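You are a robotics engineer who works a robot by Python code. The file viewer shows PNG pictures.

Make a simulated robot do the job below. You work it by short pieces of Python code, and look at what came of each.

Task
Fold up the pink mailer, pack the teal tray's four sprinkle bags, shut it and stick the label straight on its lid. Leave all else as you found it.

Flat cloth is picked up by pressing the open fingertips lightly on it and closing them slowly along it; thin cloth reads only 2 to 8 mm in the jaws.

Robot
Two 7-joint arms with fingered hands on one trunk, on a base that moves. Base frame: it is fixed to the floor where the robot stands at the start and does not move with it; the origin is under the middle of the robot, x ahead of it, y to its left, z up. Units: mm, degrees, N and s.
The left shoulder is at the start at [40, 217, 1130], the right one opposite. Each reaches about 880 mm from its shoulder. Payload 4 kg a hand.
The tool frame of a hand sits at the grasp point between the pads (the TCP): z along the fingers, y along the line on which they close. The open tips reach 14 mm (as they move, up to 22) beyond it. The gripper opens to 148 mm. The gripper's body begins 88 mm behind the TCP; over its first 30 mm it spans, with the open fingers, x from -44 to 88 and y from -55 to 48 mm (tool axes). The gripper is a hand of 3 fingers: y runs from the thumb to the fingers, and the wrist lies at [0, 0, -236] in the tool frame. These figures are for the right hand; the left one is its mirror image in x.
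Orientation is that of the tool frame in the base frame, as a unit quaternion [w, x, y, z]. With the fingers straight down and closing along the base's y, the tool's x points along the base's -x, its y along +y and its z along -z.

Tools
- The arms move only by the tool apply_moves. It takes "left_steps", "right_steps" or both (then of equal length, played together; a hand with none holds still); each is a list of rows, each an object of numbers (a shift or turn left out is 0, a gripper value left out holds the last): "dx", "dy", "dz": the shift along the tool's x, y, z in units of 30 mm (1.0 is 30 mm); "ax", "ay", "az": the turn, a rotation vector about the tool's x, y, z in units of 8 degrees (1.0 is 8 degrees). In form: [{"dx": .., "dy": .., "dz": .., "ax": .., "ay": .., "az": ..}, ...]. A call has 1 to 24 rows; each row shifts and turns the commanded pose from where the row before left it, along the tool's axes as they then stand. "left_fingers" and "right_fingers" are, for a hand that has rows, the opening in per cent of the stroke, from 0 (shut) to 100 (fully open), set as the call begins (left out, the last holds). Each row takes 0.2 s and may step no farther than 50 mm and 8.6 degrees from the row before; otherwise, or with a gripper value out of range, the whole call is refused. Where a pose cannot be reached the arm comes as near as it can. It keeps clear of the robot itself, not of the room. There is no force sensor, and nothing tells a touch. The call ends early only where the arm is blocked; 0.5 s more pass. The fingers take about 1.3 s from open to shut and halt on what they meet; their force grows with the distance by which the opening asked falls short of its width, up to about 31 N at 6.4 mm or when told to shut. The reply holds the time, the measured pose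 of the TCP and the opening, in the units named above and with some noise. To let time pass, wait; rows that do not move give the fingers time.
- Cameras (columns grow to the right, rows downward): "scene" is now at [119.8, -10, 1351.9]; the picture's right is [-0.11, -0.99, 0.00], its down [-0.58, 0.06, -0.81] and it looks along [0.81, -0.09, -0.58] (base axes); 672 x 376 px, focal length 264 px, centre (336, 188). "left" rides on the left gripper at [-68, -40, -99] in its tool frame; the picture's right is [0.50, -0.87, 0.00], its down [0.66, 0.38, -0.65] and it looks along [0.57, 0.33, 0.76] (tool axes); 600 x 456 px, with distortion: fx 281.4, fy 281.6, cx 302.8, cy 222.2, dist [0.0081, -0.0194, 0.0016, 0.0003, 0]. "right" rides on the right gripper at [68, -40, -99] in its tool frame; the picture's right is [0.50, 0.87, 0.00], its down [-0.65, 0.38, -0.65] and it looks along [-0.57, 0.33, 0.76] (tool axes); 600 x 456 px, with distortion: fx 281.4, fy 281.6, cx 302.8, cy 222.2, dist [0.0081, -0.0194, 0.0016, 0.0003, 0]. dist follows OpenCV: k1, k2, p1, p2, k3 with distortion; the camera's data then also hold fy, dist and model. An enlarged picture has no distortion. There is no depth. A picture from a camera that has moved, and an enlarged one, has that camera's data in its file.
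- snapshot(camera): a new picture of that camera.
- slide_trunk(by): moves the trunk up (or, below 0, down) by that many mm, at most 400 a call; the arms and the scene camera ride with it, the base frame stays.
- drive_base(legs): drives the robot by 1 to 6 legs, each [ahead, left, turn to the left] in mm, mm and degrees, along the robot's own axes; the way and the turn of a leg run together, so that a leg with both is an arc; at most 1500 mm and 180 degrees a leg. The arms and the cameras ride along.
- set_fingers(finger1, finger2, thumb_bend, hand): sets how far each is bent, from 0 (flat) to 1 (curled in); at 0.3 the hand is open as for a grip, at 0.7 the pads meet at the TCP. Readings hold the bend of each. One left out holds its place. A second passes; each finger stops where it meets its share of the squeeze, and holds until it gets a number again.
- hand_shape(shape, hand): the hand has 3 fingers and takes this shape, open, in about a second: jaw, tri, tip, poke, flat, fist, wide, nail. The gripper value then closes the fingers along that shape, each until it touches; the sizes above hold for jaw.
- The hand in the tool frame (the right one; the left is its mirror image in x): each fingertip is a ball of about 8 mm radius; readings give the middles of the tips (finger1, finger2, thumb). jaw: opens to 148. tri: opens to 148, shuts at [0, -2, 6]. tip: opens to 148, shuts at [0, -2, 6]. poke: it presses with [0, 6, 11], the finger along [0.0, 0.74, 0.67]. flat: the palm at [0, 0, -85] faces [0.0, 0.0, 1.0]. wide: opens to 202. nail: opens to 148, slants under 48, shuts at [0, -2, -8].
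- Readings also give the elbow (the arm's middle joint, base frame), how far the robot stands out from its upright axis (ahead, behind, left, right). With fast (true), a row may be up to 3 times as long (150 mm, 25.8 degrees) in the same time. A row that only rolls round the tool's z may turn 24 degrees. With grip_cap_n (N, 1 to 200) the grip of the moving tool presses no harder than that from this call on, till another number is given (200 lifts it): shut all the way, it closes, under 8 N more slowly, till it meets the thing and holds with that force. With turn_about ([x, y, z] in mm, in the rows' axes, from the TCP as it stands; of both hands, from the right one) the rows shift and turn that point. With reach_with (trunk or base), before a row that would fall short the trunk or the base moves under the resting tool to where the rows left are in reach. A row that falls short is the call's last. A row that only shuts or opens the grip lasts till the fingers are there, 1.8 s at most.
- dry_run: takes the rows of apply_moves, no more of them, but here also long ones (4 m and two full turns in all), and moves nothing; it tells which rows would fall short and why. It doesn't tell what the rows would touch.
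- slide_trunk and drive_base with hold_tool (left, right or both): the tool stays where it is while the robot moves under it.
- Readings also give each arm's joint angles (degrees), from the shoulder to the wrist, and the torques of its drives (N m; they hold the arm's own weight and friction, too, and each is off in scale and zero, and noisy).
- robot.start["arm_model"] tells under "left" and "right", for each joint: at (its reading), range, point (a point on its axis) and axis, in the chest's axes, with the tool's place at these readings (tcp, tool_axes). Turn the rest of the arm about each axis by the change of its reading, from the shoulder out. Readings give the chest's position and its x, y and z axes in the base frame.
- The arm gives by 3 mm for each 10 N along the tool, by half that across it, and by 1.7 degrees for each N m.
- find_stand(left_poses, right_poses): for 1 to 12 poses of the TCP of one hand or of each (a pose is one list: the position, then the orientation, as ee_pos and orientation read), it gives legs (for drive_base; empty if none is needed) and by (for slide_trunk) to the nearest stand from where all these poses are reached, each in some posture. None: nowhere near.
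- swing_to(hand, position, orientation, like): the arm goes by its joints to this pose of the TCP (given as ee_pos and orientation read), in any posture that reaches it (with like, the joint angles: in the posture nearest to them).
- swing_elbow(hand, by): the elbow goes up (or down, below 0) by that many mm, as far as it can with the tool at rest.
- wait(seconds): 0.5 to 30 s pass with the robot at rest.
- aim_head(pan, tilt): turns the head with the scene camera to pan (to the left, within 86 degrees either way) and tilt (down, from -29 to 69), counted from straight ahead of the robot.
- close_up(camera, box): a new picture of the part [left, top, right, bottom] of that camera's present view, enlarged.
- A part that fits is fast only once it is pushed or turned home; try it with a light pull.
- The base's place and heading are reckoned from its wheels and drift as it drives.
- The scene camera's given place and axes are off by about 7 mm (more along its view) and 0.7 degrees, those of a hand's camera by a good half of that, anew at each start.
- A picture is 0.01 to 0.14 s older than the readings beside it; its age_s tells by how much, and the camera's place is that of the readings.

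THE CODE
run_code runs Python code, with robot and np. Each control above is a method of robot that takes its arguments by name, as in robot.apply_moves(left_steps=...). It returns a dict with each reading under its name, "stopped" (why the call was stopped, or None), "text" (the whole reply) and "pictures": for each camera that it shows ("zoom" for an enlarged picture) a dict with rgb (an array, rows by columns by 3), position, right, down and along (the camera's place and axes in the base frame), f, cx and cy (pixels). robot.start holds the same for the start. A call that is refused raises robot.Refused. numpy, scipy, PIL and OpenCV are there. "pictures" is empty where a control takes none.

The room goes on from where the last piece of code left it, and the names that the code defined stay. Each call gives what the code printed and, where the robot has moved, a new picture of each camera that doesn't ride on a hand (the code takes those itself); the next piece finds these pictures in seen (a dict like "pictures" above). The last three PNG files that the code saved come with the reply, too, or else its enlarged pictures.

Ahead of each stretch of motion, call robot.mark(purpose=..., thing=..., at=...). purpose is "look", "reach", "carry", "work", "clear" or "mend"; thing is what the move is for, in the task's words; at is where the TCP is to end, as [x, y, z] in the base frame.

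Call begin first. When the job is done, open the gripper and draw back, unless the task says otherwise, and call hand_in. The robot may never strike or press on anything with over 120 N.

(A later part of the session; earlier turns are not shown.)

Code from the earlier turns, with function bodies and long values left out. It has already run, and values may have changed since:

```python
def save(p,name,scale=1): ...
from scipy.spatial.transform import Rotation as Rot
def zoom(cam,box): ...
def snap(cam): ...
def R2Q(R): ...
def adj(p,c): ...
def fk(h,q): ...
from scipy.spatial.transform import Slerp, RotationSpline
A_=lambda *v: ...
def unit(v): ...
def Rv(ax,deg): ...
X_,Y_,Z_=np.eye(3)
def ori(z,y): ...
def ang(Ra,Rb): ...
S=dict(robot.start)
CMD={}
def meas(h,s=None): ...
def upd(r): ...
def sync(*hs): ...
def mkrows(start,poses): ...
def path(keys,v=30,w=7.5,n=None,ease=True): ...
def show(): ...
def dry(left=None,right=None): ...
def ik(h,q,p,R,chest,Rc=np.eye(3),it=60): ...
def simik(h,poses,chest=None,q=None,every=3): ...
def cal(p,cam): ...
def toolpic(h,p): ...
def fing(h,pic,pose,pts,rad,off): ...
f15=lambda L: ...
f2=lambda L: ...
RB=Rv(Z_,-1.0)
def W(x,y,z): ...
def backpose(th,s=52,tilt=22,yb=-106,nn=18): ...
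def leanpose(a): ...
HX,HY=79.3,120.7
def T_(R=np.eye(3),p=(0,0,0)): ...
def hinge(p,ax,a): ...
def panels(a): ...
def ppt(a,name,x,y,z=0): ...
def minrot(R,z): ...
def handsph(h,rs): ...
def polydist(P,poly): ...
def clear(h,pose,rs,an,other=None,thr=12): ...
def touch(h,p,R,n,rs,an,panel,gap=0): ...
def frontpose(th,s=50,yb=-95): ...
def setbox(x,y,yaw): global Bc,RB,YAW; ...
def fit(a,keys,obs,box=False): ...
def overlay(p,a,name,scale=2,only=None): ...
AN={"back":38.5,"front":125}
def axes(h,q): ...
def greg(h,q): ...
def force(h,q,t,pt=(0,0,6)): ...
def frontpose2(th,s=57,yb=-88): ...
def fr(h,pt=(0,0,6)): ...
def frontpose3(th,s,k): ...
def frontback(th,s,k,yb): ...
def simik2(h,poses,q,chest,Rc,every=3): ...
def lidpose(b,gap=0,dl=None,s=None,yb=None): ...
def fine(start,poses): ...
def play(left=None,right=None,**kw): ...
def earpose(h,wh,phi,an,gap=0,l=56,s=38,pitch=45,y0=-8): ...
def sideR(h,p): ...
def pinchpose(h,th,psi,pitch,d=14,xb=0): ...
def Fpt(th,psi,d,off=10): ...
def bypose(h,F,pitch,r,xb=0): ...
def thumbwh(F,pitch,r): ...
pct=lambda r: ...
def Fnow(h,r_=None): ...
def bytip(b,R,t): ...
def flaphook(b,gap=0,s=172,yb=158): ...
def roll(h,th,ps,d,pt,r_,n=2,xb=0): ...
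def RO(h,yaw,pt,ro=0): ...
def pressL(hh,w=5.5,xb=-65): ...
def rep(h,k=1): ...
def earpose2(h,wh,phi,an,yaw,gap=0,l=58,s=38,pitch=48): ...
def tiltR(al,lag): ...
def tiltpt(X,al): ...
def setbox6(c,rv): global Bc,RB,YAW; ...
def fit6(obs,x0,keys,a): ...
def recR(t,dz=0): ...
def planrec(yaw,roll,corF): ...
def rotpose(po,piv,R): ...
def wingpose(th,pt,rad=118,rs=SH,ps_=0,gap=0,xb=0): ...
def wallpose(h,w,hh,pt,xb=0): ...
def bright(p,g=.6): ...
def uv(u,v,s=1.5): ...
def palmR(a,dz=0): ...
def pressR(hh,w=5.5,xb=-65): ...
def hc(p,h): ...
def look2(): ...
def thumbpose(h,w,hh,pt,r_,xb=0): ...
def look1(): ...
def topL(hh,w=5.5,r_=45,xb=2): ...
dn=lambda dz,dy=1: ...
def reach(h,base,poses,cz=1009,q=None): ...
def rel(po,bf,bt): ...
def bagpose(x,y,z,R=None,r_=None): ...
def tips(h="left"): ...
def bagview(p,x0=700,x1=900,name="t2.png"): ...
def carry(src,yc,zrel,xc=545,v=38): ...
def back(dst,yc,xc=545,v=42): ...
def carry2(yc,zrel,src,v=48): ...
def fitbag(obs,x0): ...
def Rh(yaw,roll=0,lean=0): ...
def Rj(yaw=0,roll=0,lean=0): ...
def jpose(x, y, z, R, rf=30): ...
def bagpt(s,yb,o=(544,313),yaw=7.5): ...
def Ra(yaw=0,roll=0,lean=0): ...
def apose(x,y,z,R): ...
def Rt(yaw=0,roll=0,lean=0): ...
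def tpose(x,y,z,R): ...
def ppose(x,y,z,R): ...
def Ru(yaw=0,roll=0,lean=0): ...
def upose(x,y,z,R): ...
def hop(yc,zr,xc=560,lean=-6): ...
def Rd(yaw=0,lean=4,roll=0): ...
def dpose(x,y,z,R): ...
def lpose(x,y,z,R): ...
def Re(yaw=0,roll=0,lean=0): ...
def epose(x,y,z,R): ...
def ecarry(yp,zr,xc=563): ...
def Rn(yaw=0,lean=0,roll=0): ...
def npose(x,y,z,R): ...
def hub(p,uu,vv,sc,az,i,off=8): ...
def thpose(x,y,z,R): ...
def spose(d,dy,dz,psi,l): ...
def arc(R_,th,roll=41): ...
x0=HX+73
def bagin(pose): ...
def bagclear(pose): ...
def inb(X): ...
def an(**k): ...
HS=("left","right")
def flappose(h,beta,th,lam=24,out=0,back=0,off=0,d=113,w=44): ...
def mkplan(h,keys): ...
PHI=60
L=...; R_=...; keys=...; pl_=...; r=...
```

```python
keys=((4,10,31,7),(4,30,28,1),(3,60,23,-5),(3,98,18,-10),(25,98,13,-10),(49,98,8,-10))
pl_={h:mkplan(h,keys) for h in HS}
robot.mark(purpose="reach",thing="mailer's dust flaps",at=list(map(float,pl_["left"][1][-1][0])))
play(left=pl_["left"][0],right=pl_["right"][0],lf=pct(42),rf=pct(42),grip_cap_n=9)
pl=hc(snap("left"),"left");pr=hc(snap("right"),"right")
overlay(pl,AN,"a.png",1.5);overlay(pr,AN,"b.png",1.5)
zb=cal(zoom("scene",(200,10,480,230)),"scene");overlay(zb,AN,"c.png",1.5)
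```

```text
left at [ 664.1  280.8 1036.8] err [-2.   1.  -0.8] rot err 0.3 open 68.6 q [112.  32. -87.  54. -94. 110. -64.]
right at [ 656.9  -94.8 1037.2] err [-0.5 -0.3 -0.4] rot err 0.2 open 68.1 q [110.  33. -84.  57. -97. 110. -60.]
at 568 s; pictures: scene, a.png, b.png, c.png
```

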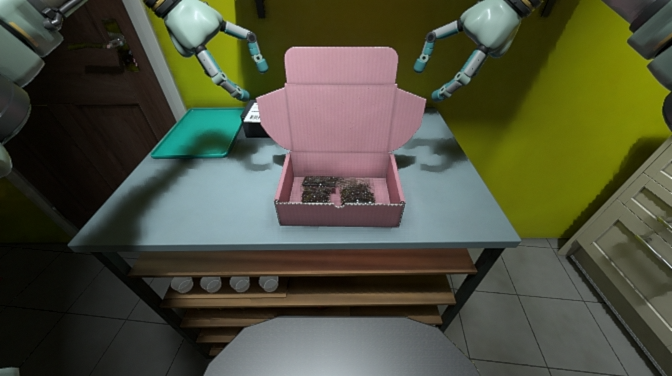

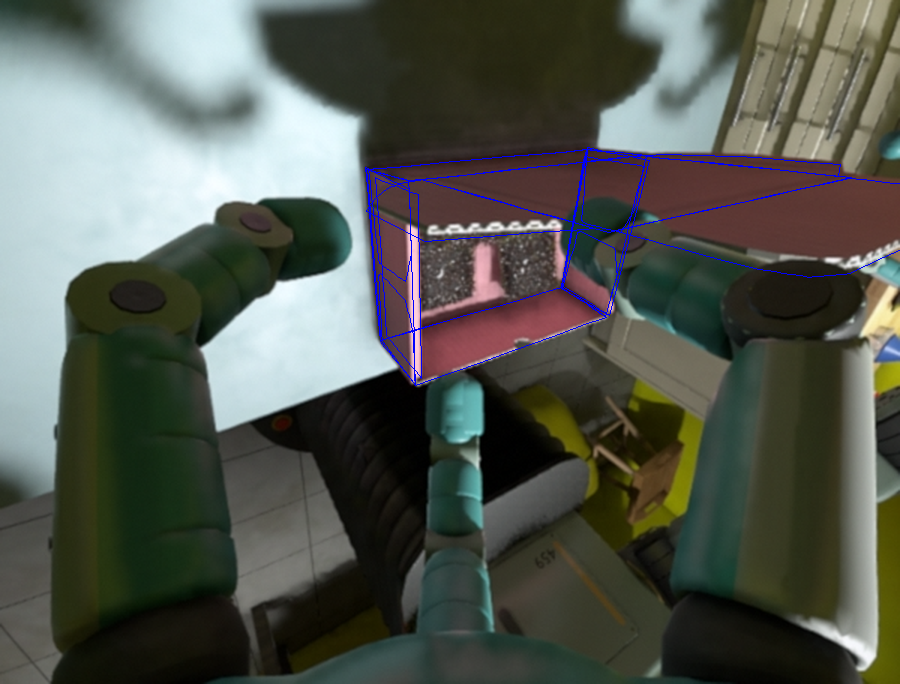

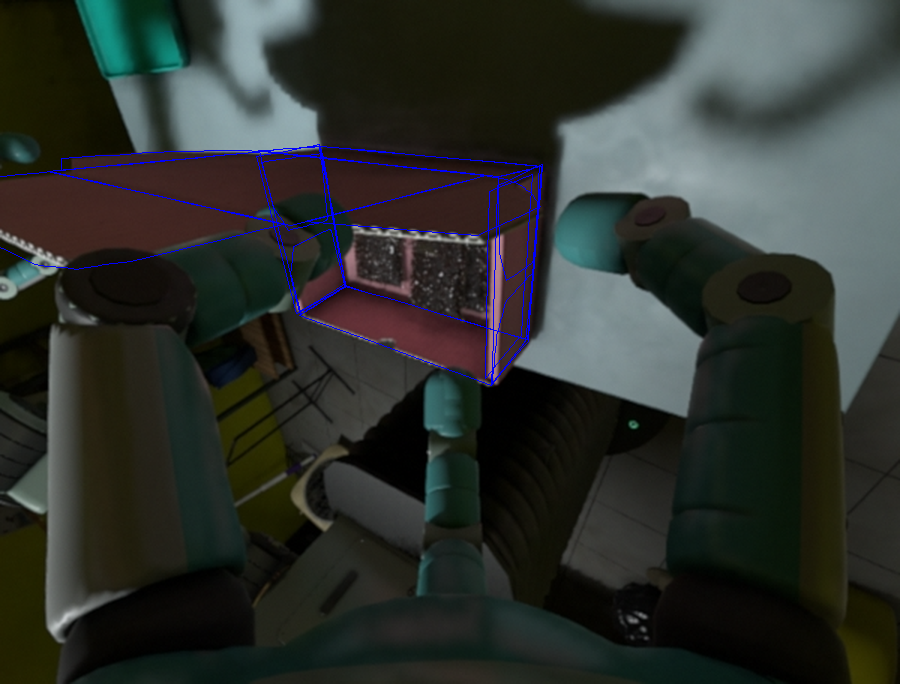

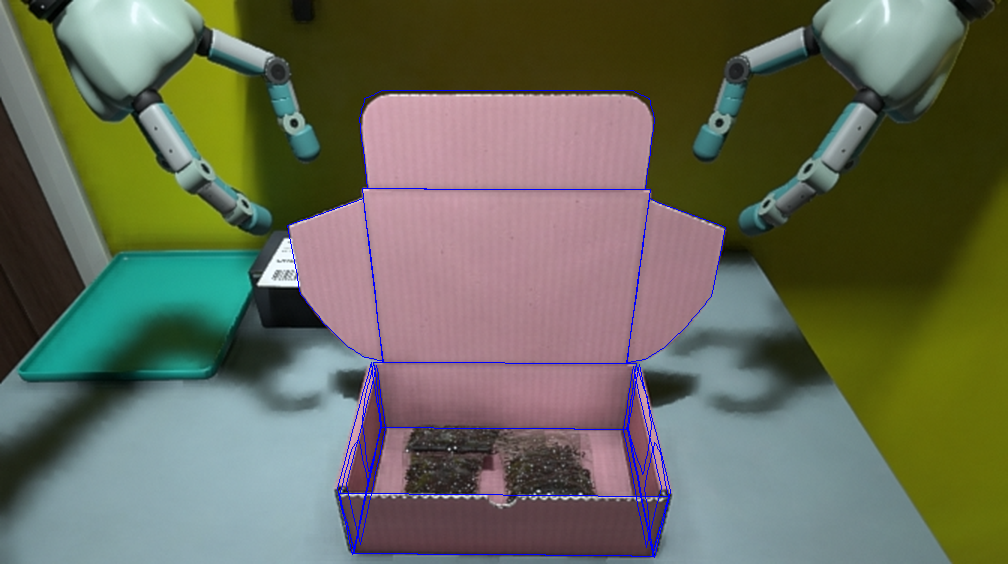

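```python
play(left=pl_["left"][1],right=pl_["right"][1],quiet=True)
g2={h:flappose(h,3,1,32,10,off=-1) for h in HS}
play(left=[g2["left"]],right=[g2["right"]],lf=0,rf=0,grip_cap_n=9)
print(S["left_bend"],S["right_bend"],S["left_fingertips"],fr("left"),fr("right"))
pl=hc(snap("left"),"left");pr=hc(snap("right"),"right")
save(pl,"a.png",1.5);save(pr,"b.png",1.5)
zb=cal(zoom("scene",(200,10,480,230)),"scene");overlay(zb,an(lid=3),"c.png",1.5)
```

```text
left at [663.3 251.  992.6] err [-3.5 -0.2  1. ] rot err 0.4 open 30.1 q [106.  33. -84.  63. -94. 101. -54.]
right at [659.1 -66.9 991. ] err [-0.3 -0.9 -0.6] rot err 0.3 open 33.5 q [105.  34. -82.  65. -97. 102. -52.]
[0.6, 0.62, 0.63] [0.61, 0.62, 0.61] [[-21.6, 13.8, 4.8], [20.3, 11.1, 6.3], [0.0, -20.6, 5.7]] [0.6 0.5 0.1] [1.9 1.3 1. ]
at 572 s; pictures: scene, a.png, b.png, c.png
```

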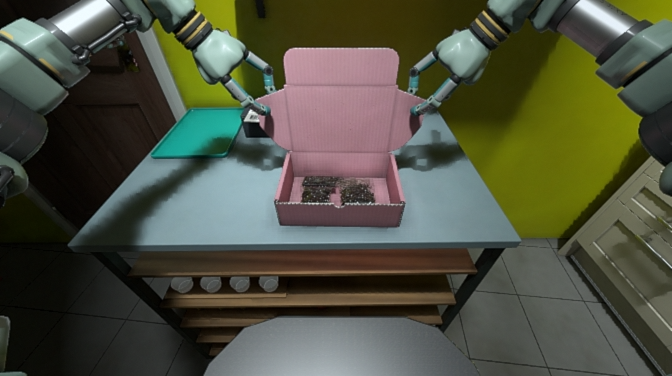

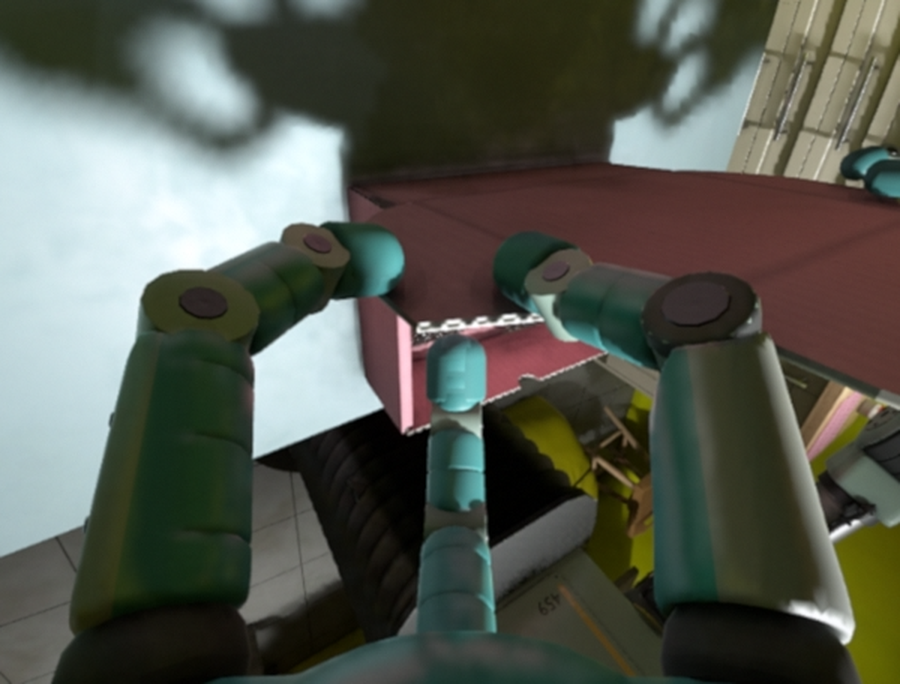

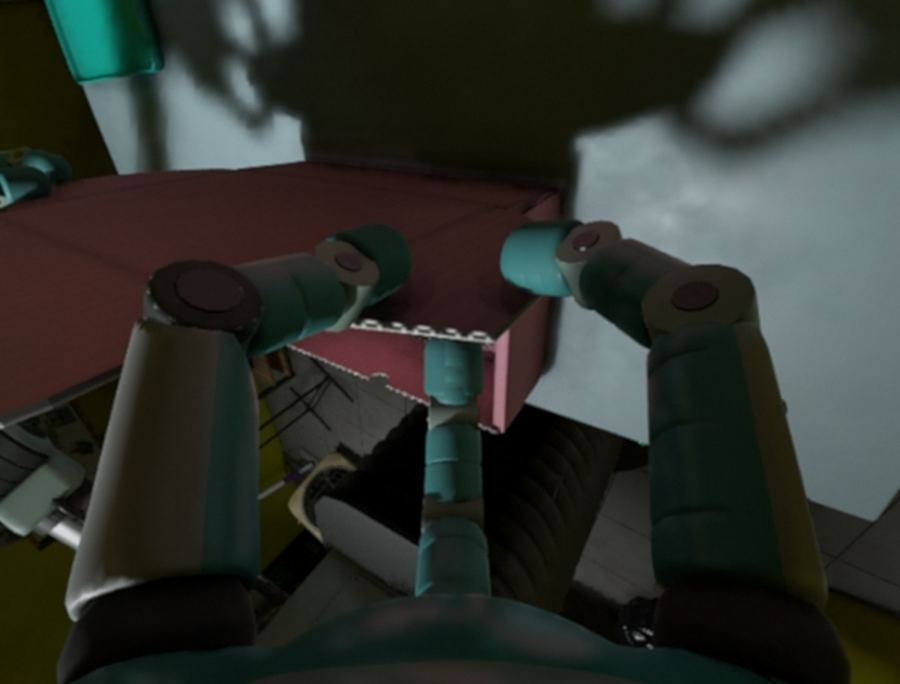

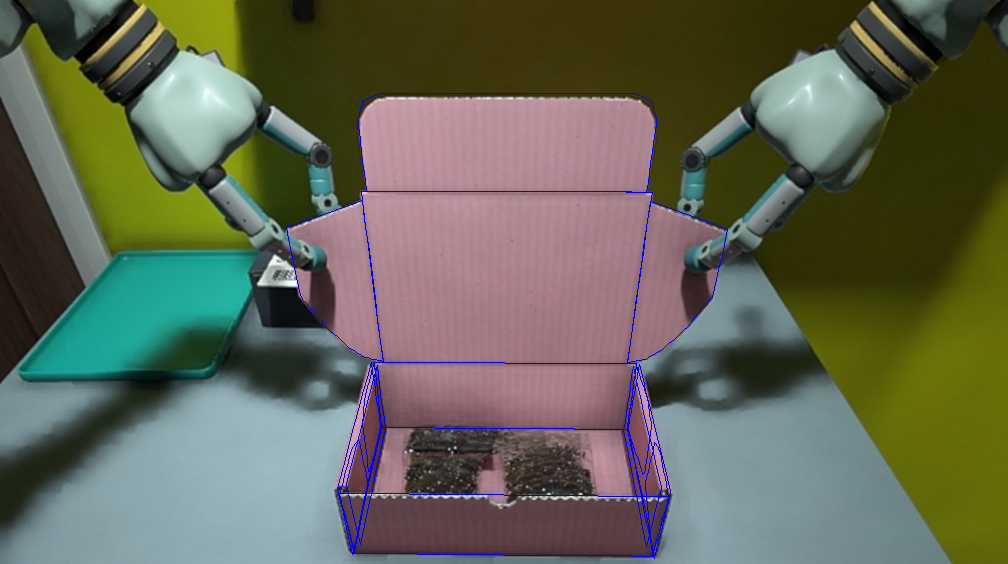

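```python
upd(robot.apply_moves(left_steps=[{}],right_steps=[{}],left_fingers=0,right_fingers=0))
show();print(S["left_bend"],S["right_bend"],S["left_fingertips"],S["right_fingertips"],fr("left"),fr("right"))
pl=hc(snap("left"),"left");pr=hc(snap("right"),"right")
save(pl,"a.png",1.5);save(pr,"b.png",1.5)
zb=cal(zoom("scene",(200,10,480,230)),"scene");overlay(zb,an(lid=3),"c.png",1.5)
```

```text
left at [662.9 251.3 992.7] err [-3.9  0.1  1.1] rot err 0.3 open 11.6 q [106.  33. -84.  64. -94. 101. -54.]
right at [659.1 -66.8 990.5] err [-0.3 -0.8 -1.1] rot err 0.4 open 6.0 q [105.  34. -82.  65. -97. 102. -52.]
[0.7, 0.7, 0.65] [0.71, 0.69, 0.68] [[-9.1, 2.8, 4.6], [6.9, 3.2, 6.1], [-0.6, -13.8, 4.0]] [[6.1, 1.4, 5.0], [-9.3, 4.5, 4.8], [0.7, -9.4, 4.8]] [1.4 0.1 0.4] [2.  1.4 1.5]
at 574 s; pictures: scene, a.png, b.png, c.png
```

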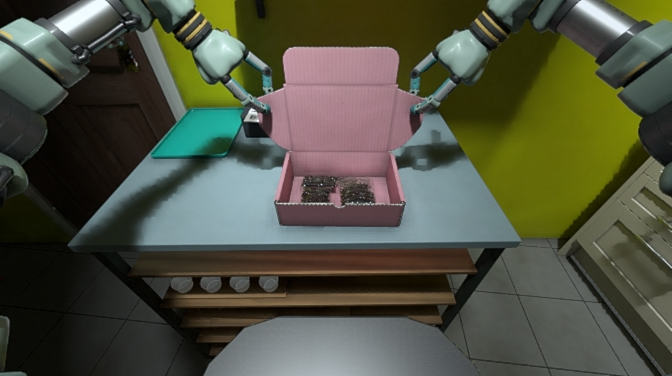

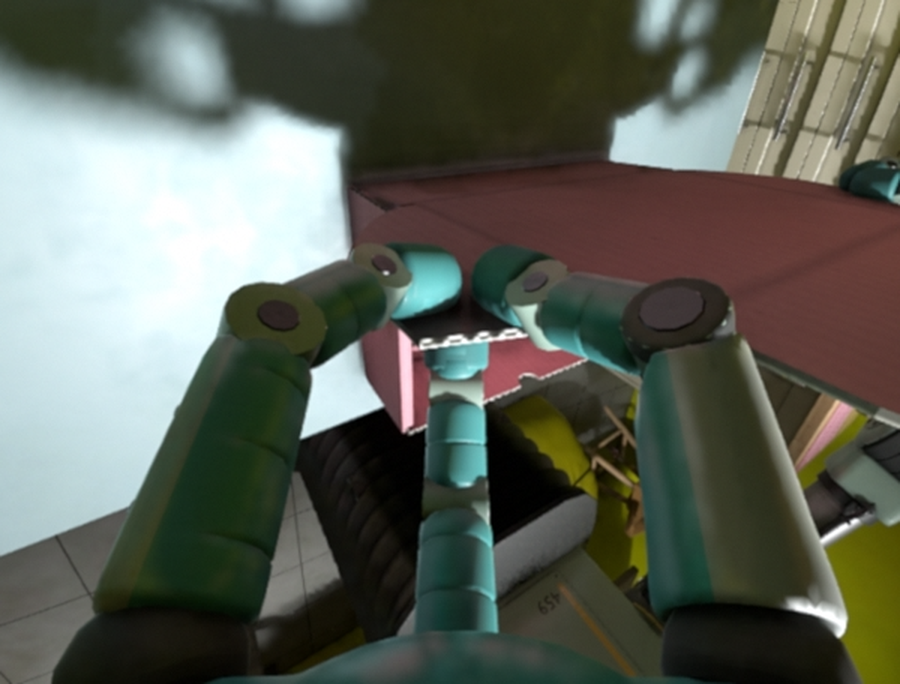

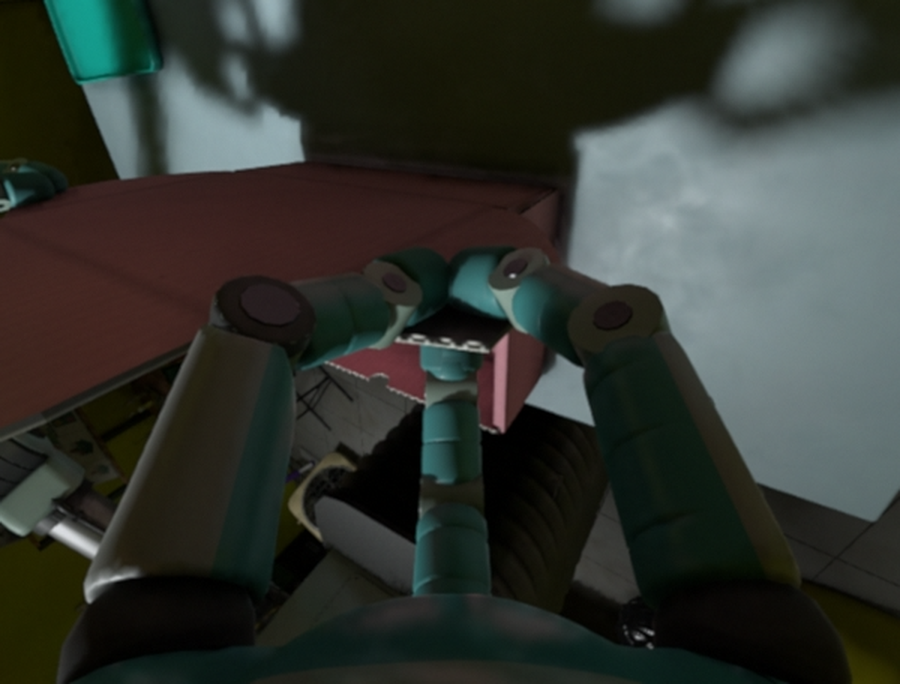

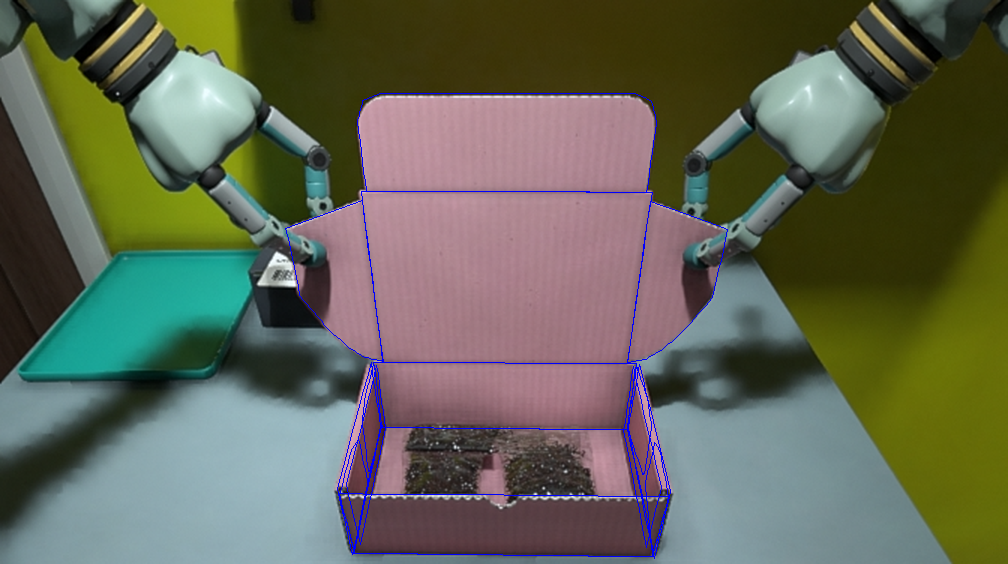

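```python
COR={"left":A_(2.5,-0.3,-0.3),"right":A_(0.3,0.6,0.7)}
def fp(h,b,t,l,o,k=1,**kw):
    p=flappose(h,b,t,l,o,**kw);return p[0]+k*COR[h],p[1]
ths=[4,10,17,24,31,38,45,52,59,66,73,80,87,94,98]
rows={h:[fp(h,3,t,np.interp(t,[0,30,60,98],[32,28,23,18]),np.interp(t,[0,30,60,98],[10,2,-4,-10]),min(1,t/30)) for t in ths] for h in HS}
robot.mark(purpose="work",thing="mailer's dust flaps",at=list(map(float,rows["left"][-1][0])))
play(left=rows["left"],right=rows["right"])
print(S["left_fingertips"],S["right_fingertips"],fr("left"),fr("right"))
pl=hc(snap("left"),"left");pr=hc(snap("right"),"right")
A1=an(lid=3,dL=98,dR=98)
overlay(pl,A1,"a.png",1.5);overlay(pr,A1,"b.png",1.5)
zb=cal(zoom("scene",(220,40,460,230)),"scene");overlay(zb,A1,"c.png",1.5)
```

```text
left at [619.4 201.8 994.2] err [-2.7  1.1  0.6] rot err 0.2 open 11.5 q [ 113.   27.  -87.   85. -116.  108.   61.]
right at [614.7 -14.3 993.2] err [-0.2 -1.3 -1.4] rot err 0.2 open 4.8 q [ 111.   27.  -85.   85. -120.  111.   61.]
[[-7.9, -1.0, 3.5], [6.9, 3.2, 6.1], [-0.2, -13.6, 3.1]] [[6.1, 1.1, 5.3], [-8.6, 4.5, 6.3], [0.7, -9.4, 4.8]] [ 0.7 -3.1 -2.7] [0.4 3.6 0.8]
at 577 s; pictures: scene, a.png, b.png, c.png
```

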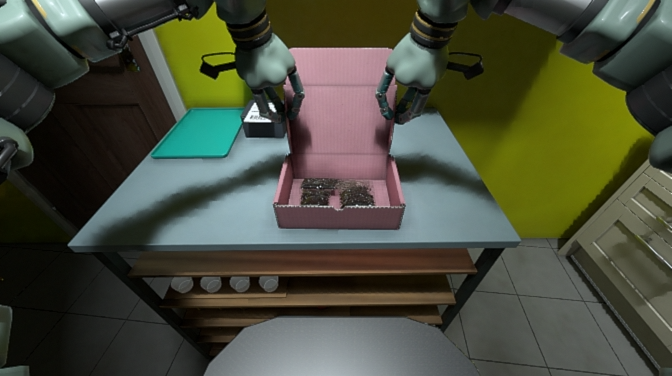

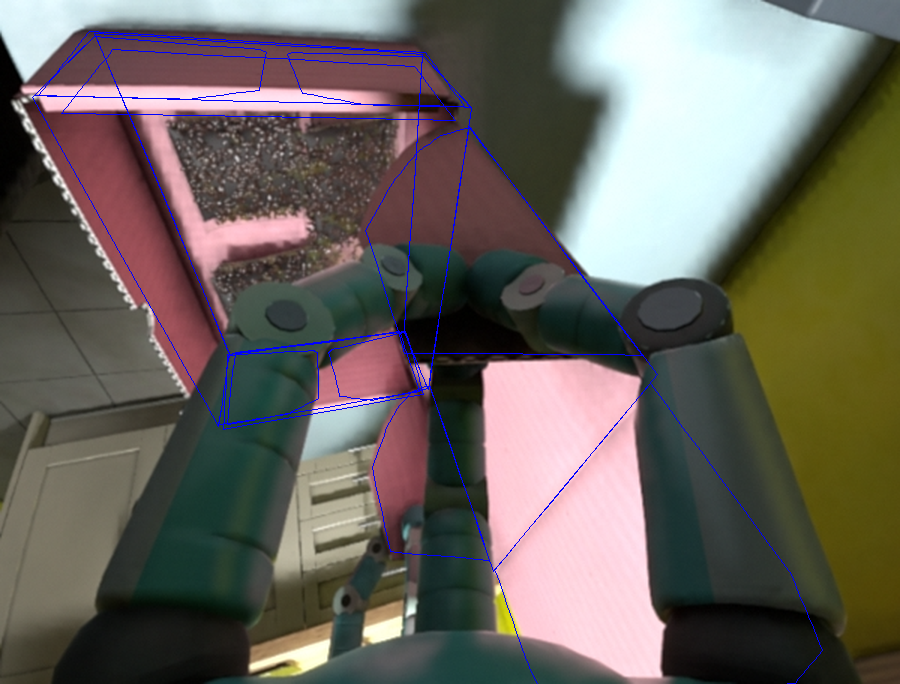

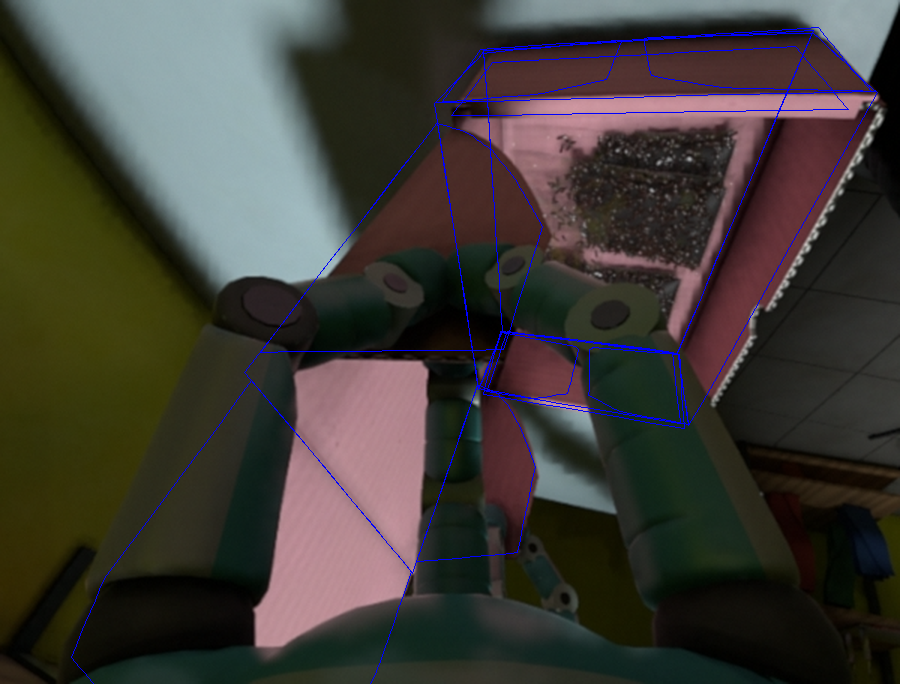

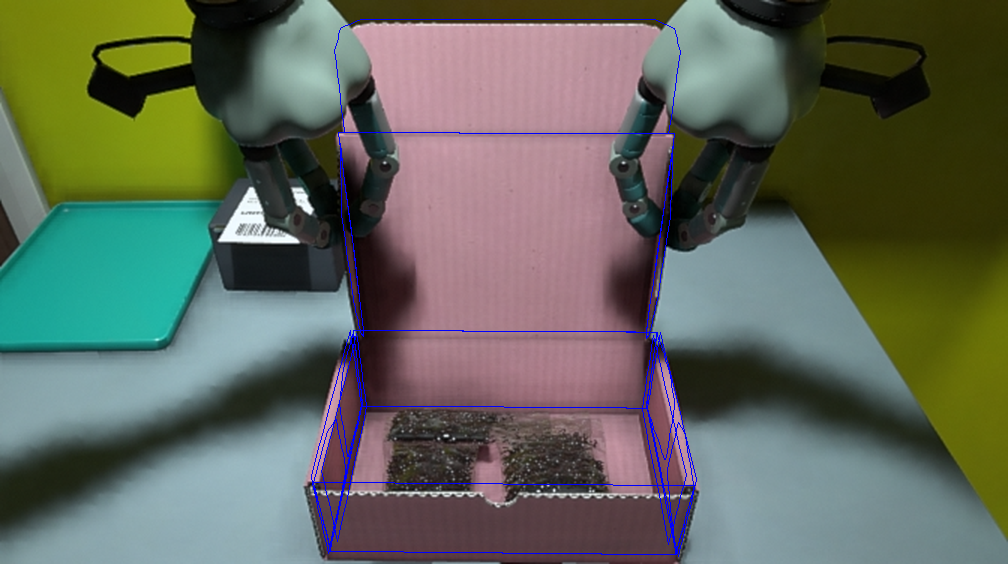

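```python
obs=[(zb,1.5,"front",-HX-73.5,120,310,491),(zb,1.5,"front",-HX-73.5,-120,694,493),(zb,1.5,"base",-HX,HY,327,557),(zb,1.5,"base",-HX,-HY,679,560),
(zb,1.5,"lid",x0+154,111.5,338,134),(zb,1.5,"lid",x0+154,-111.5,675,135),
(pl,1.5,"front",-HX-73.5,120,22,98),(pr,1.5,"front",-HX-73.5,-120,880,104),(pl,1.5,"lid",x0,111.5,460,124),(pr,1.5,"lid",x0,-111.5,447,123)]
A1=an(lid=3,dL=98,dR=98)
fit(A1,["lid","back"],obs,box=True)
AN["back"]=A1["back"];b0=A1["lid"]
hg=ppt(A1,"lid",x0,0);ax=RB@-Y_
def about(pose,deg): R=Rv(ax,deg);return hg+R@(pose[0]-hg),R@pose[1]
C0={h:CMD[h] for h in HS}
def closing(h,db):
    p,R=about(C0[h],db);c=p+R@A_(0,0,6)
    R2=Rv(ax,-db*10/46)@R     # steeper by 10 deg at the end
    return c-R2@A_(0,0,6),R2
print(hg,b0,[ang(closing("left",46)[1],fp("left",49,98,8,-10)[1])])
rows={h:[closing(h,d) for d in (3,8,13,18,23)] for h in HS}
robot.mark(purpose="work",thing="mailer's lid",at=list(map(float,closing("left",46)[0])))
play(left=rows["left"],right=rows["right"])
print(fr("left"),fr("right"))
pl=hc(snap("left"),"left");pr=hc(snap("right"),"right")
A1=an(lid=b0+23,dL=98,dR=98)
overlay(pl,A1,"a.png",1.5);overlay(pr,A1,"b.png",1.5)
zb=cal(zoom("scene",(220,60,460,240)),"scene");overlay(zb,A1,"c.png",1.5)
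```

```text
{'lid': 2.7, 'back': 84.2} [567.2  96.1 801. ] -1.3 [-0.6 -2.3  0.1 -0.6 -0.3  0.7 -3.   1.4 -1.7  0.  -1.7 -0.1  2.2  3.4  2.6 -0.1  0.2 -0.3  0.2  2.2]
[653.9  94.1 873.6] 2.6858335782557994 [np.float64(1.5589940520426058)]
left at [573. 203. 973.] err [-5.4  1.3  2. ] rot err 0.7 open 12.2 q [ 110.   36.  -85.  116. -133.  100.   85.]
right at [568.7 -12.6 972.1] err [-2.3 -0.6  1.1] rot err 0.7 open 4.8 q [ 108.   36.  -83.  117. -136.  105.   86.]
[ 3.4 -2.2 -5.7] [-1.1  3.9 -1.8]
at 579 s; pictures: scene, a.png, b.png, c.png
```

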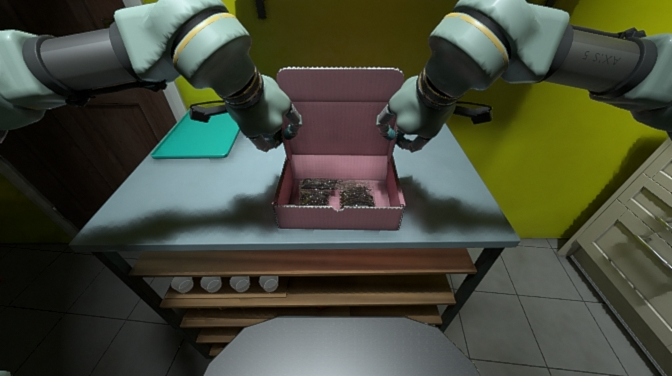

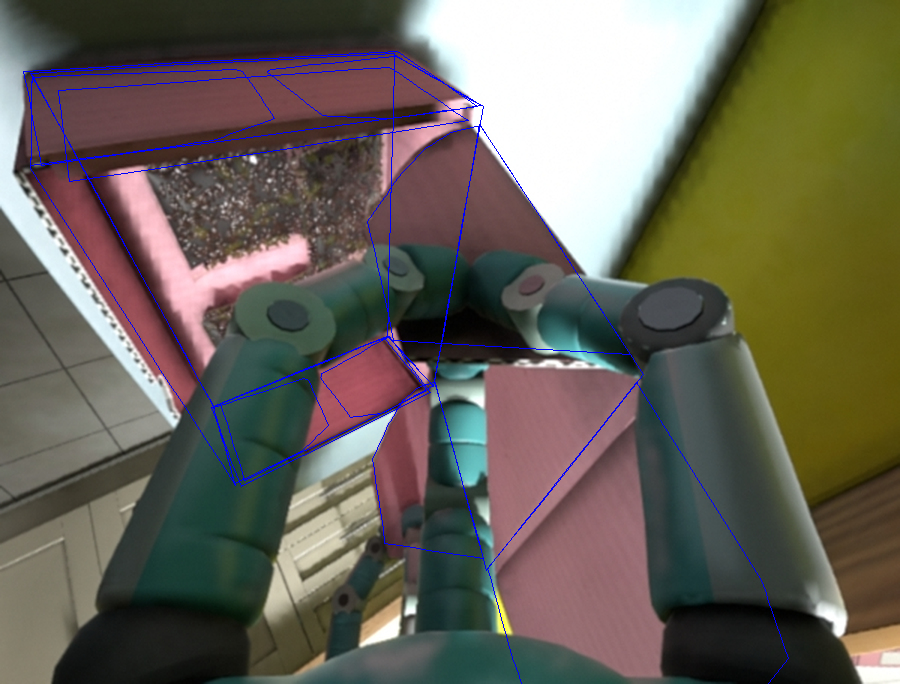

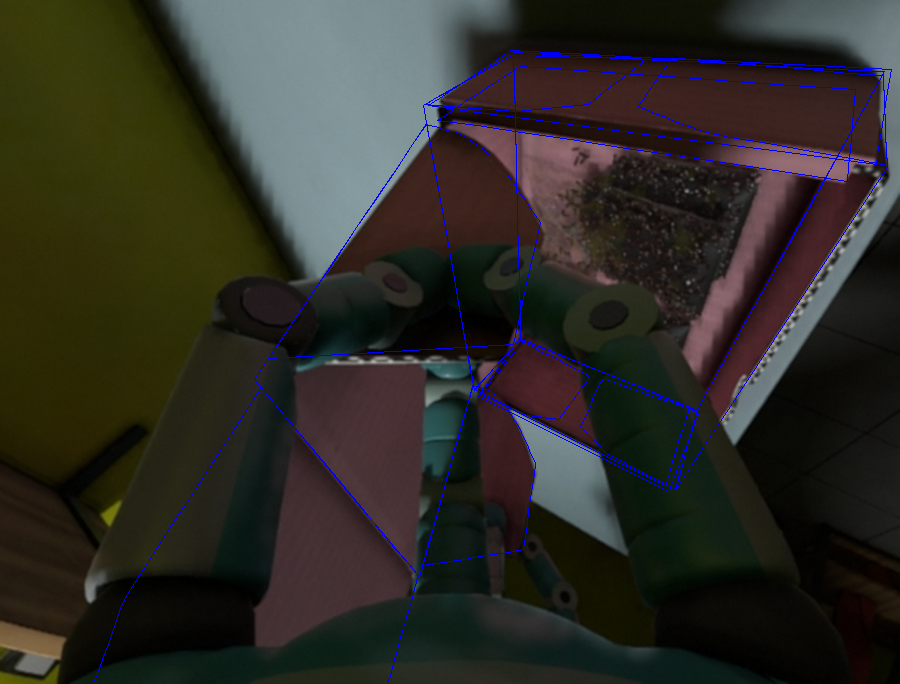

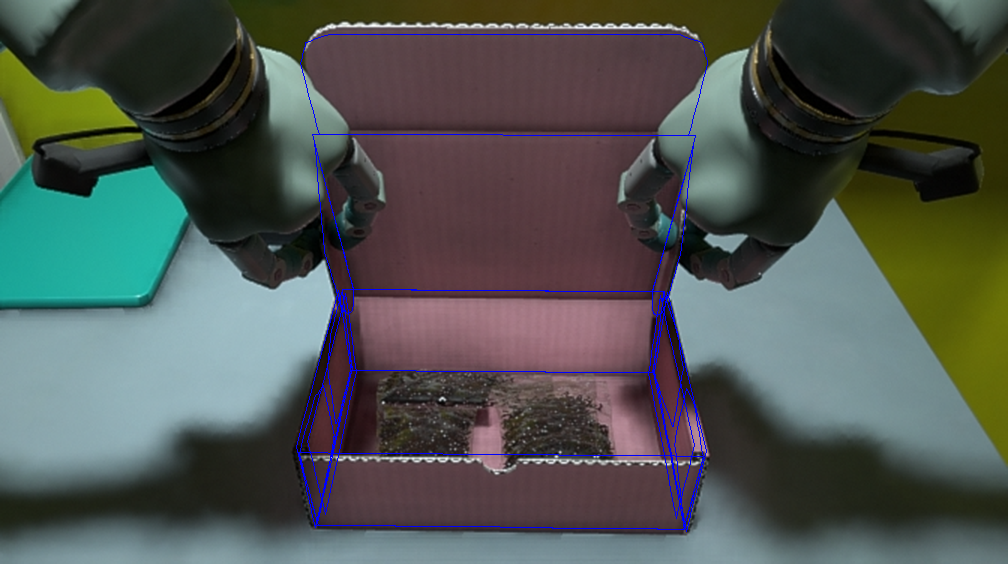

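```python
def cl2(h,d):
    p,R=closing(h,d);return p+A_(0.5 if h=="left" else -1,0,0.8),R
rows={h:[cl2(h,d) for d in (27,32,37,42,46,48)] for h in HS}
dry(rows["left"],rows["right"])
play(left=rows["left"],right=rows["right"])
print(fr("left"),fr("right"))
pl=hc(snap("left"),"left");pr=hc(snap("right"),"right")
A1=an(lid=b0+48,dL=98,dR=98)
overlay(pl,A1,"a.png",1.5);overlay(pr,A1,"b.png",1.5)
zb=cal(zoom("scene",(220,60,460,240)),"scene");overlay(zb,A1,"c.png",1.5)
```

```text
every row is in reach
left fingertips at the last pose, as now bent (base frame): [[544.0, 208.0, 924.0], [548.0, 194.0, 928.0], [552.0, 209.0, 935.0]]
right fingertips at the last pose, as now bent (base frame): [[539.0, -15.0, 922.0], [543.0, -1.0, 928.0], [546.0, -16.0, 931.0]]
left at [541.9 204.4 930.4] err [-3.5  1.9  0.2] rot err 0.5 open 12.2 q [ 112.   38. -102.  140. -164.  100.  112.]
right at [535.7 -11.  928.9] err [-1.   0.2 -0.2] rot err 0.4 open 4.8 q [ 114.   36. -105.  141. -165.  101.  116.]
[ 0.9 -3.3 -3.2] [ 1.6  4.  -2.9]
at 580 s; pictures: scene, a.png, b.png, c.png
```

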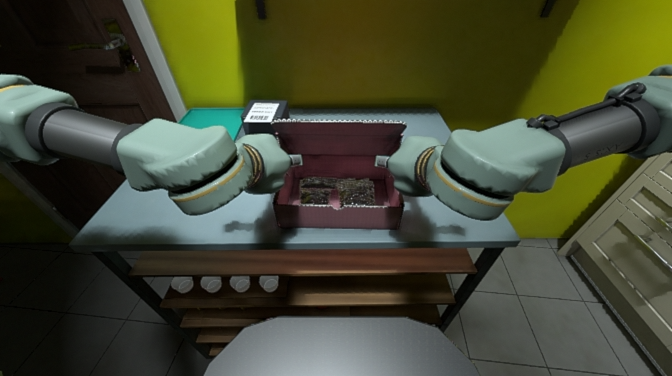

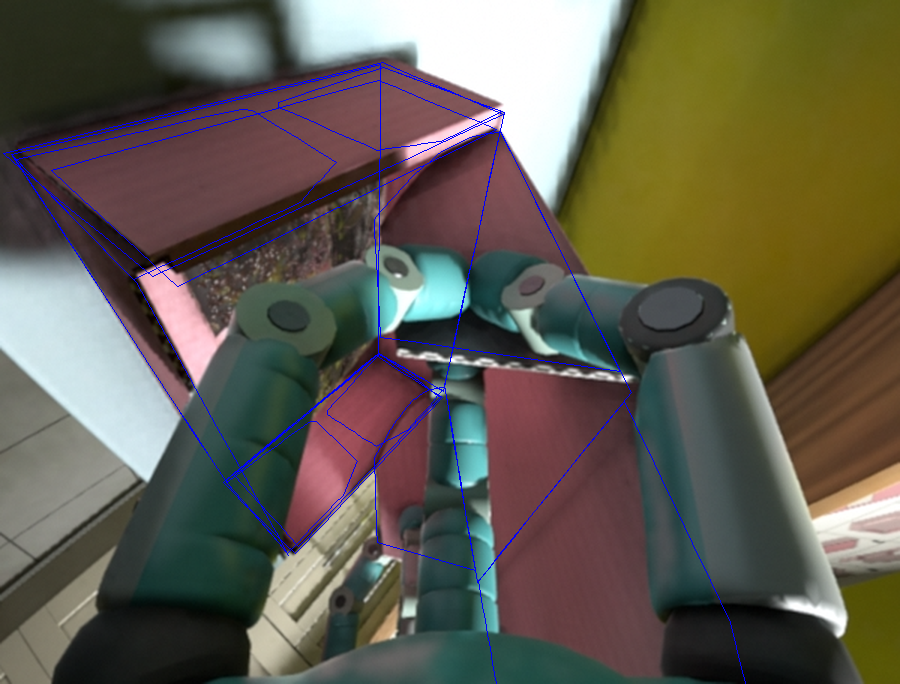

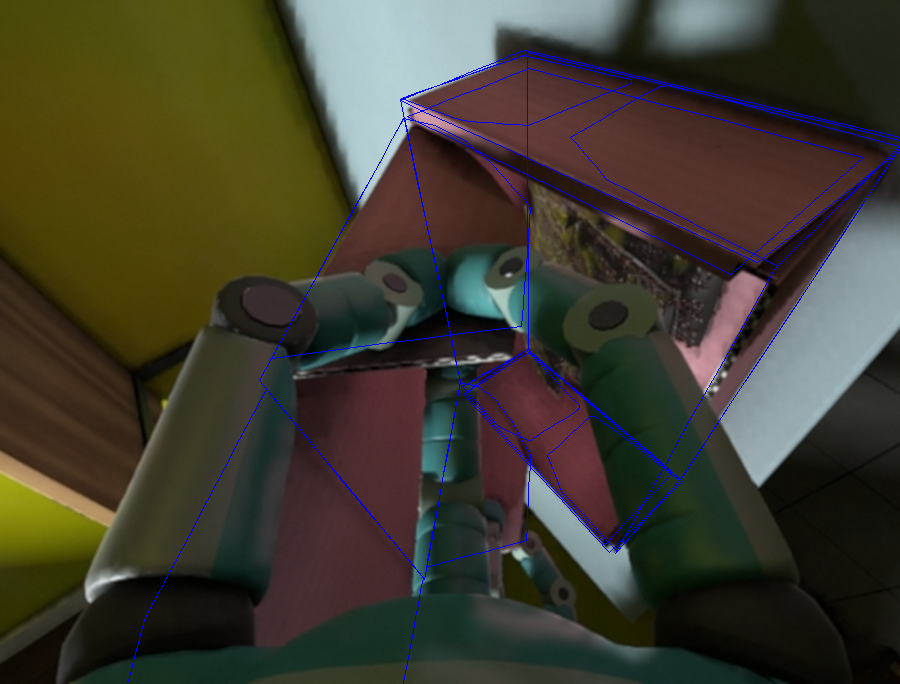

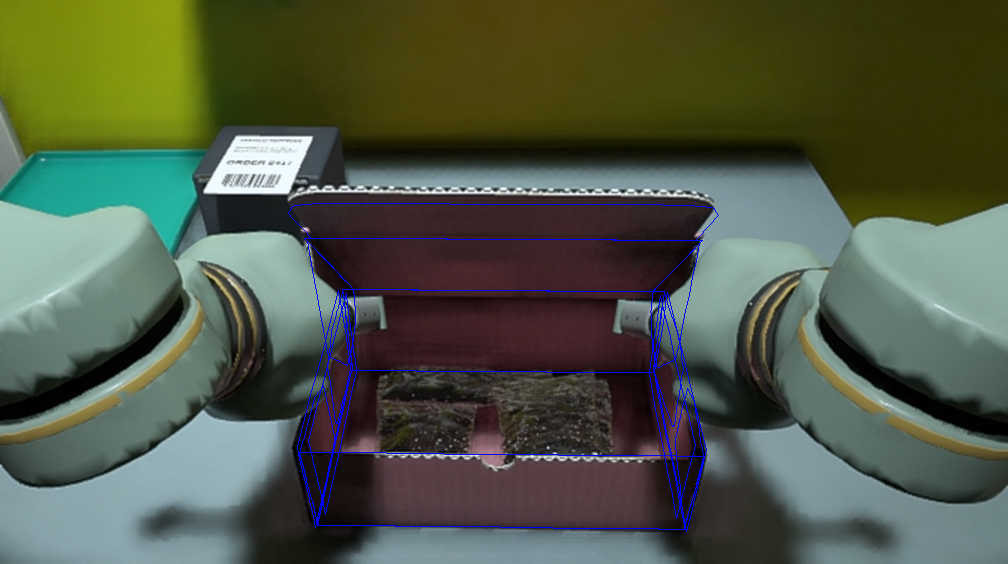

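```python
z5=cal(zoom("scene",(265,108,415,192)),"scene");save(z5,"b.png",1.5)
obs=[(zb,1.5,"front",-HX-73.5,120,297,455),(zb,1.5,"front",-HX-73.5,-120,705,460),(zb,1.5,"base",-HX,HY,315,526),(zb,1.5,"base",-HX,-HY,684,530),
(zb,1.5,"lid",x0+154,111.5,305,236),(zb,1.5,"lid",x0+154,-111.5,701,238),
(zb,1.5,"tuck",x0+154+68,89,325,190),(zb,1.5,"tuck",x0+154+68,-89,682,194),
(pl,1.5,"lid",x0,111.5,497,131),(pr,1.5,"lid",x0,-111.5,413,123),(pl,1.5,"dL",x0+125,175.5,398,355),(pr,1.5,"dR",x0+125,-175.5,511,360)]
A1=an(lid=b0+48,dL=98,dR=98,tuck=-4)
fit(A1,["lid","back","tuck","dL","dR"],obs,box=True)
overlay(z5,A1,"c.png",1.5)
print(A1)
```

```text
{'lid': 50.4, 'back': 83.4, 'tuck': -2.0, 'dL': 106.0, 'dR': 108.4} [565.1  96.8 801. ] -1.9 [ -0.5  -1.5  -2.1   0.3   0.    0.3  -0.1   3.2  -1.9  -2.7   0.7  -0.5 -10.3  -0.    5.3  -0.5   2.8   0.3  -6.5  -4.2  -4.    1.6  -1.6  -0.8]
{'back': 83.35543189966246, 'front': 86.27155508735206, 'lid': 50.418828583376495, 'beR': 87, 'feR': 87, 'oR': 90, 'iR': 180, 'feL': 90, 'beL': 90, 'oL': 90, 'iL': 180, 'dL': 106.04016603326112, 'dR': 108.3719348978932, 'tuck': -2.0379935160132114}
at 580 s; pictures: b.png, c.png
```

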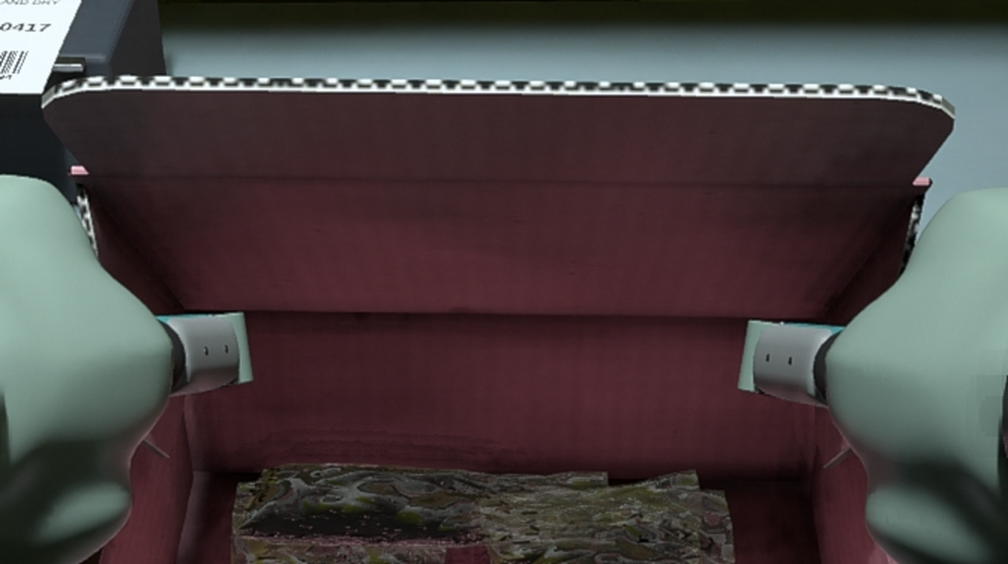

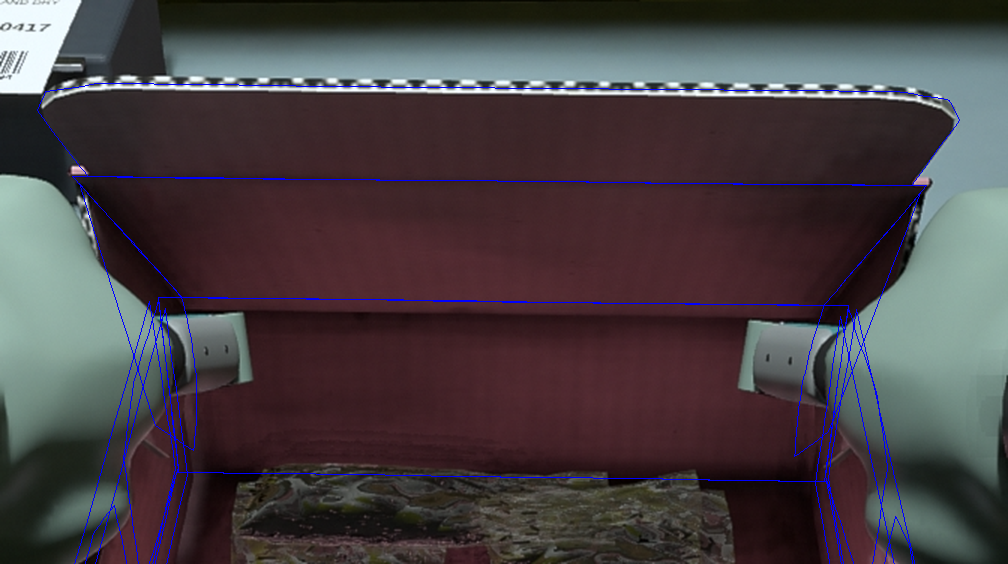

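```python
AN.update(back=A1["back"],lid=A1["lid"],tuck=-2,dL=95,dR=100)
def lidframe(a):
    T=panels(a)["lid"][0];return (T@A_(x0,0,0,1))[:3],T[:3,0],T[:3,1],T[:3,2]
def Lp(d,yb,n,a=None):
    o,ed,ey,en=lidframe(a or AN);return o+d*ed+yb*ey+n*en
def lidpose(h,a,d,yb,R,rs,gap=0,top=3):
    o,ed,ey,en=lidframe(a);nm,C,rad=handsph(h,rs)
    P=o+d*ed+yb*ey-R@A_(0,0,6);Q=C@R.T+P-o
    m=[i for i,n_ in enumerate(nm) if n_.endswith("T")]
    dist=(-(Q@en)-top-rad)[m].min()
    return P-en*(gap-dist),R
cL=CMD["left"];zL=cL[1][:,2]
print(np.round(zL,2),np.round(cL[1][:,0],2))
def turn(R,z):   # least rotation that brings the tool's z to z
    a=np.cross(R[:,2],unit(z));return Rot.from_rotvec(unit(a)*np.arctan2(np.linalg.norm(a),R[:,2]@unit(z))).as_matrix()@R
def tp(p,R): return p-R@A_(0,0,6),R
tip0=cL[0]+cL[1]@A_(0,0,6);o,ed,ey,en=lidframe(AN);print(np.round([(tip0-o)@e for e in (ed,ey,en)]))
R1=turn(cL[1],A_(0.66,-0.36,-0.66));R2=turn(R1,A_(0.45,-0.55,-0.70));R3=turn(R2,A_(0.1,-0.55,-0.83));RL=turn(R3,A_(-0.17,-0.5,-0.85))
holdL=lidpose("left",AN,118,28,RL,(26,26,26),gap=0.5)
keysL=[cL,tp(Lp(137,110,46),turn(cL[1],A_(0.72,-0.27,-0.64))),tp(Lp(160,128,47),R1),tp(Lp(165,165,30),R2),tp(Lp(150,165,-30),turn(R2,A_(0.27,-0.56,-0.78))),tp(Lp(130,105,-62),R3),lidpose("left",AN,119,36,RL,(26,26,26),gap=14),holdL]
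pL=path(keysL,v=24,w=6)
print(len(pL))
for p in pL: print(np.round(p[0]),clear("left",p,(26,26,26),AN,other=("right",CMD["right"],(9,9,9)),thr=14))
print(np.round(holdL[0]+RL@A_(0,0,-236)))
dry(pL)
```

```text
[ 0.8 -0.1 -0.6] [ 0.2 -0.8  0.6]
[112. 104.  40.]
16
[539. 203. 934.] lid:12(thd) dL:-3(f1T)
[525. 209. 944.] dL:3(thT)
[510. 223. 957.] 
[509. 240. 965.] 
[513. 257. 970.] 
[519. 266. 975.] 
[534. 266. 986.] 
[ 558.  266. 1000.] 
[ 578.  264. 1008.] 
[ 594.  249. 1012.] 
[ 607.  223. 1015.] 
[ 610.  199. 1015.] 
[ 610.  174. 1012.] 
[ 608.  150. 1004.] 
[605. 132. 995.] lid:13(f1T)
[597. 127. 986.] lid:2(f1T) tuck:14(f1m)
[ 637.  245. 1187.]
every row is in reach
left fingertips at the last pose, as now bent (base frame): [[593.0, 132.0, 980.0], [591.0, 118.0, 985.0], [605.0, 126.0, 981.0]]
at 580 s; pictures: scene
```

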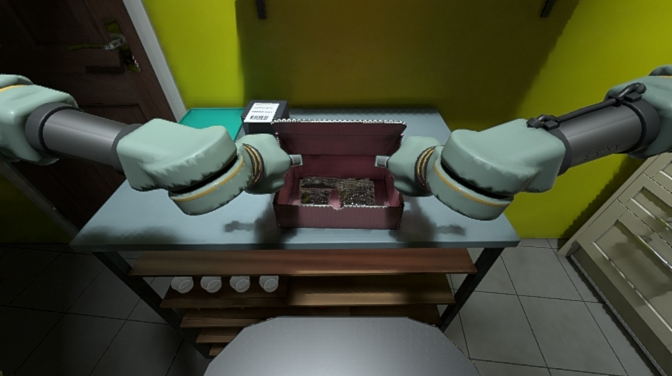

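```python
holdL=lidpose("left",AN,118,28,RL,(26,26,26),gap=2.5)
keysL[-1]=holdL;pL=path(keysL,v=24,w=6)
robot.mark(purpose="reach",thing="mailer's lid",at=list(map(float,holdL[0])))
play(left=[cL,cL]+pL,lf=pct(26),grip_cap_n=20)
print(S["left_bend"],fr("left"),fr("right"),np.round((tips("left")-o)@np.c_[ed,ey,en],1))
pl=hc(snap("left"),"left");pr=hc(snap("right"),"right")
overlay(pl,AN,"a.png",1.5);overlay(pr,AN,"b.png",1.5)
zb=cal(zoom("scene",(220,60,460,240)),"scene");overlay(zb,AN,"c.png",1.5)
```

```text
left at [595.1 128.1 986.6] err [-3.1  1.4 -1.2] rot err 0.1 open 34.9 q [110.  20. -94.  61. -80. 106.  19.]
right at [535.9 -10.9 928.7] err [-0.8  0.3 -0.4] rot err 0.2 open 4.8 q [ 115.   35. -106.  141. -164.  100.  117.]
[0.6, 0.6, 0.61] [ 0.9  0.4 -0.4] [ 2.   2.9 -3.4] [[126.9  46.7 -13.9]
 [134.7   8.7 -35.1]
 [ 98.   31.9 -45.7]]
at 585 s; pictures: scene, a.png, b.png, c.png
```

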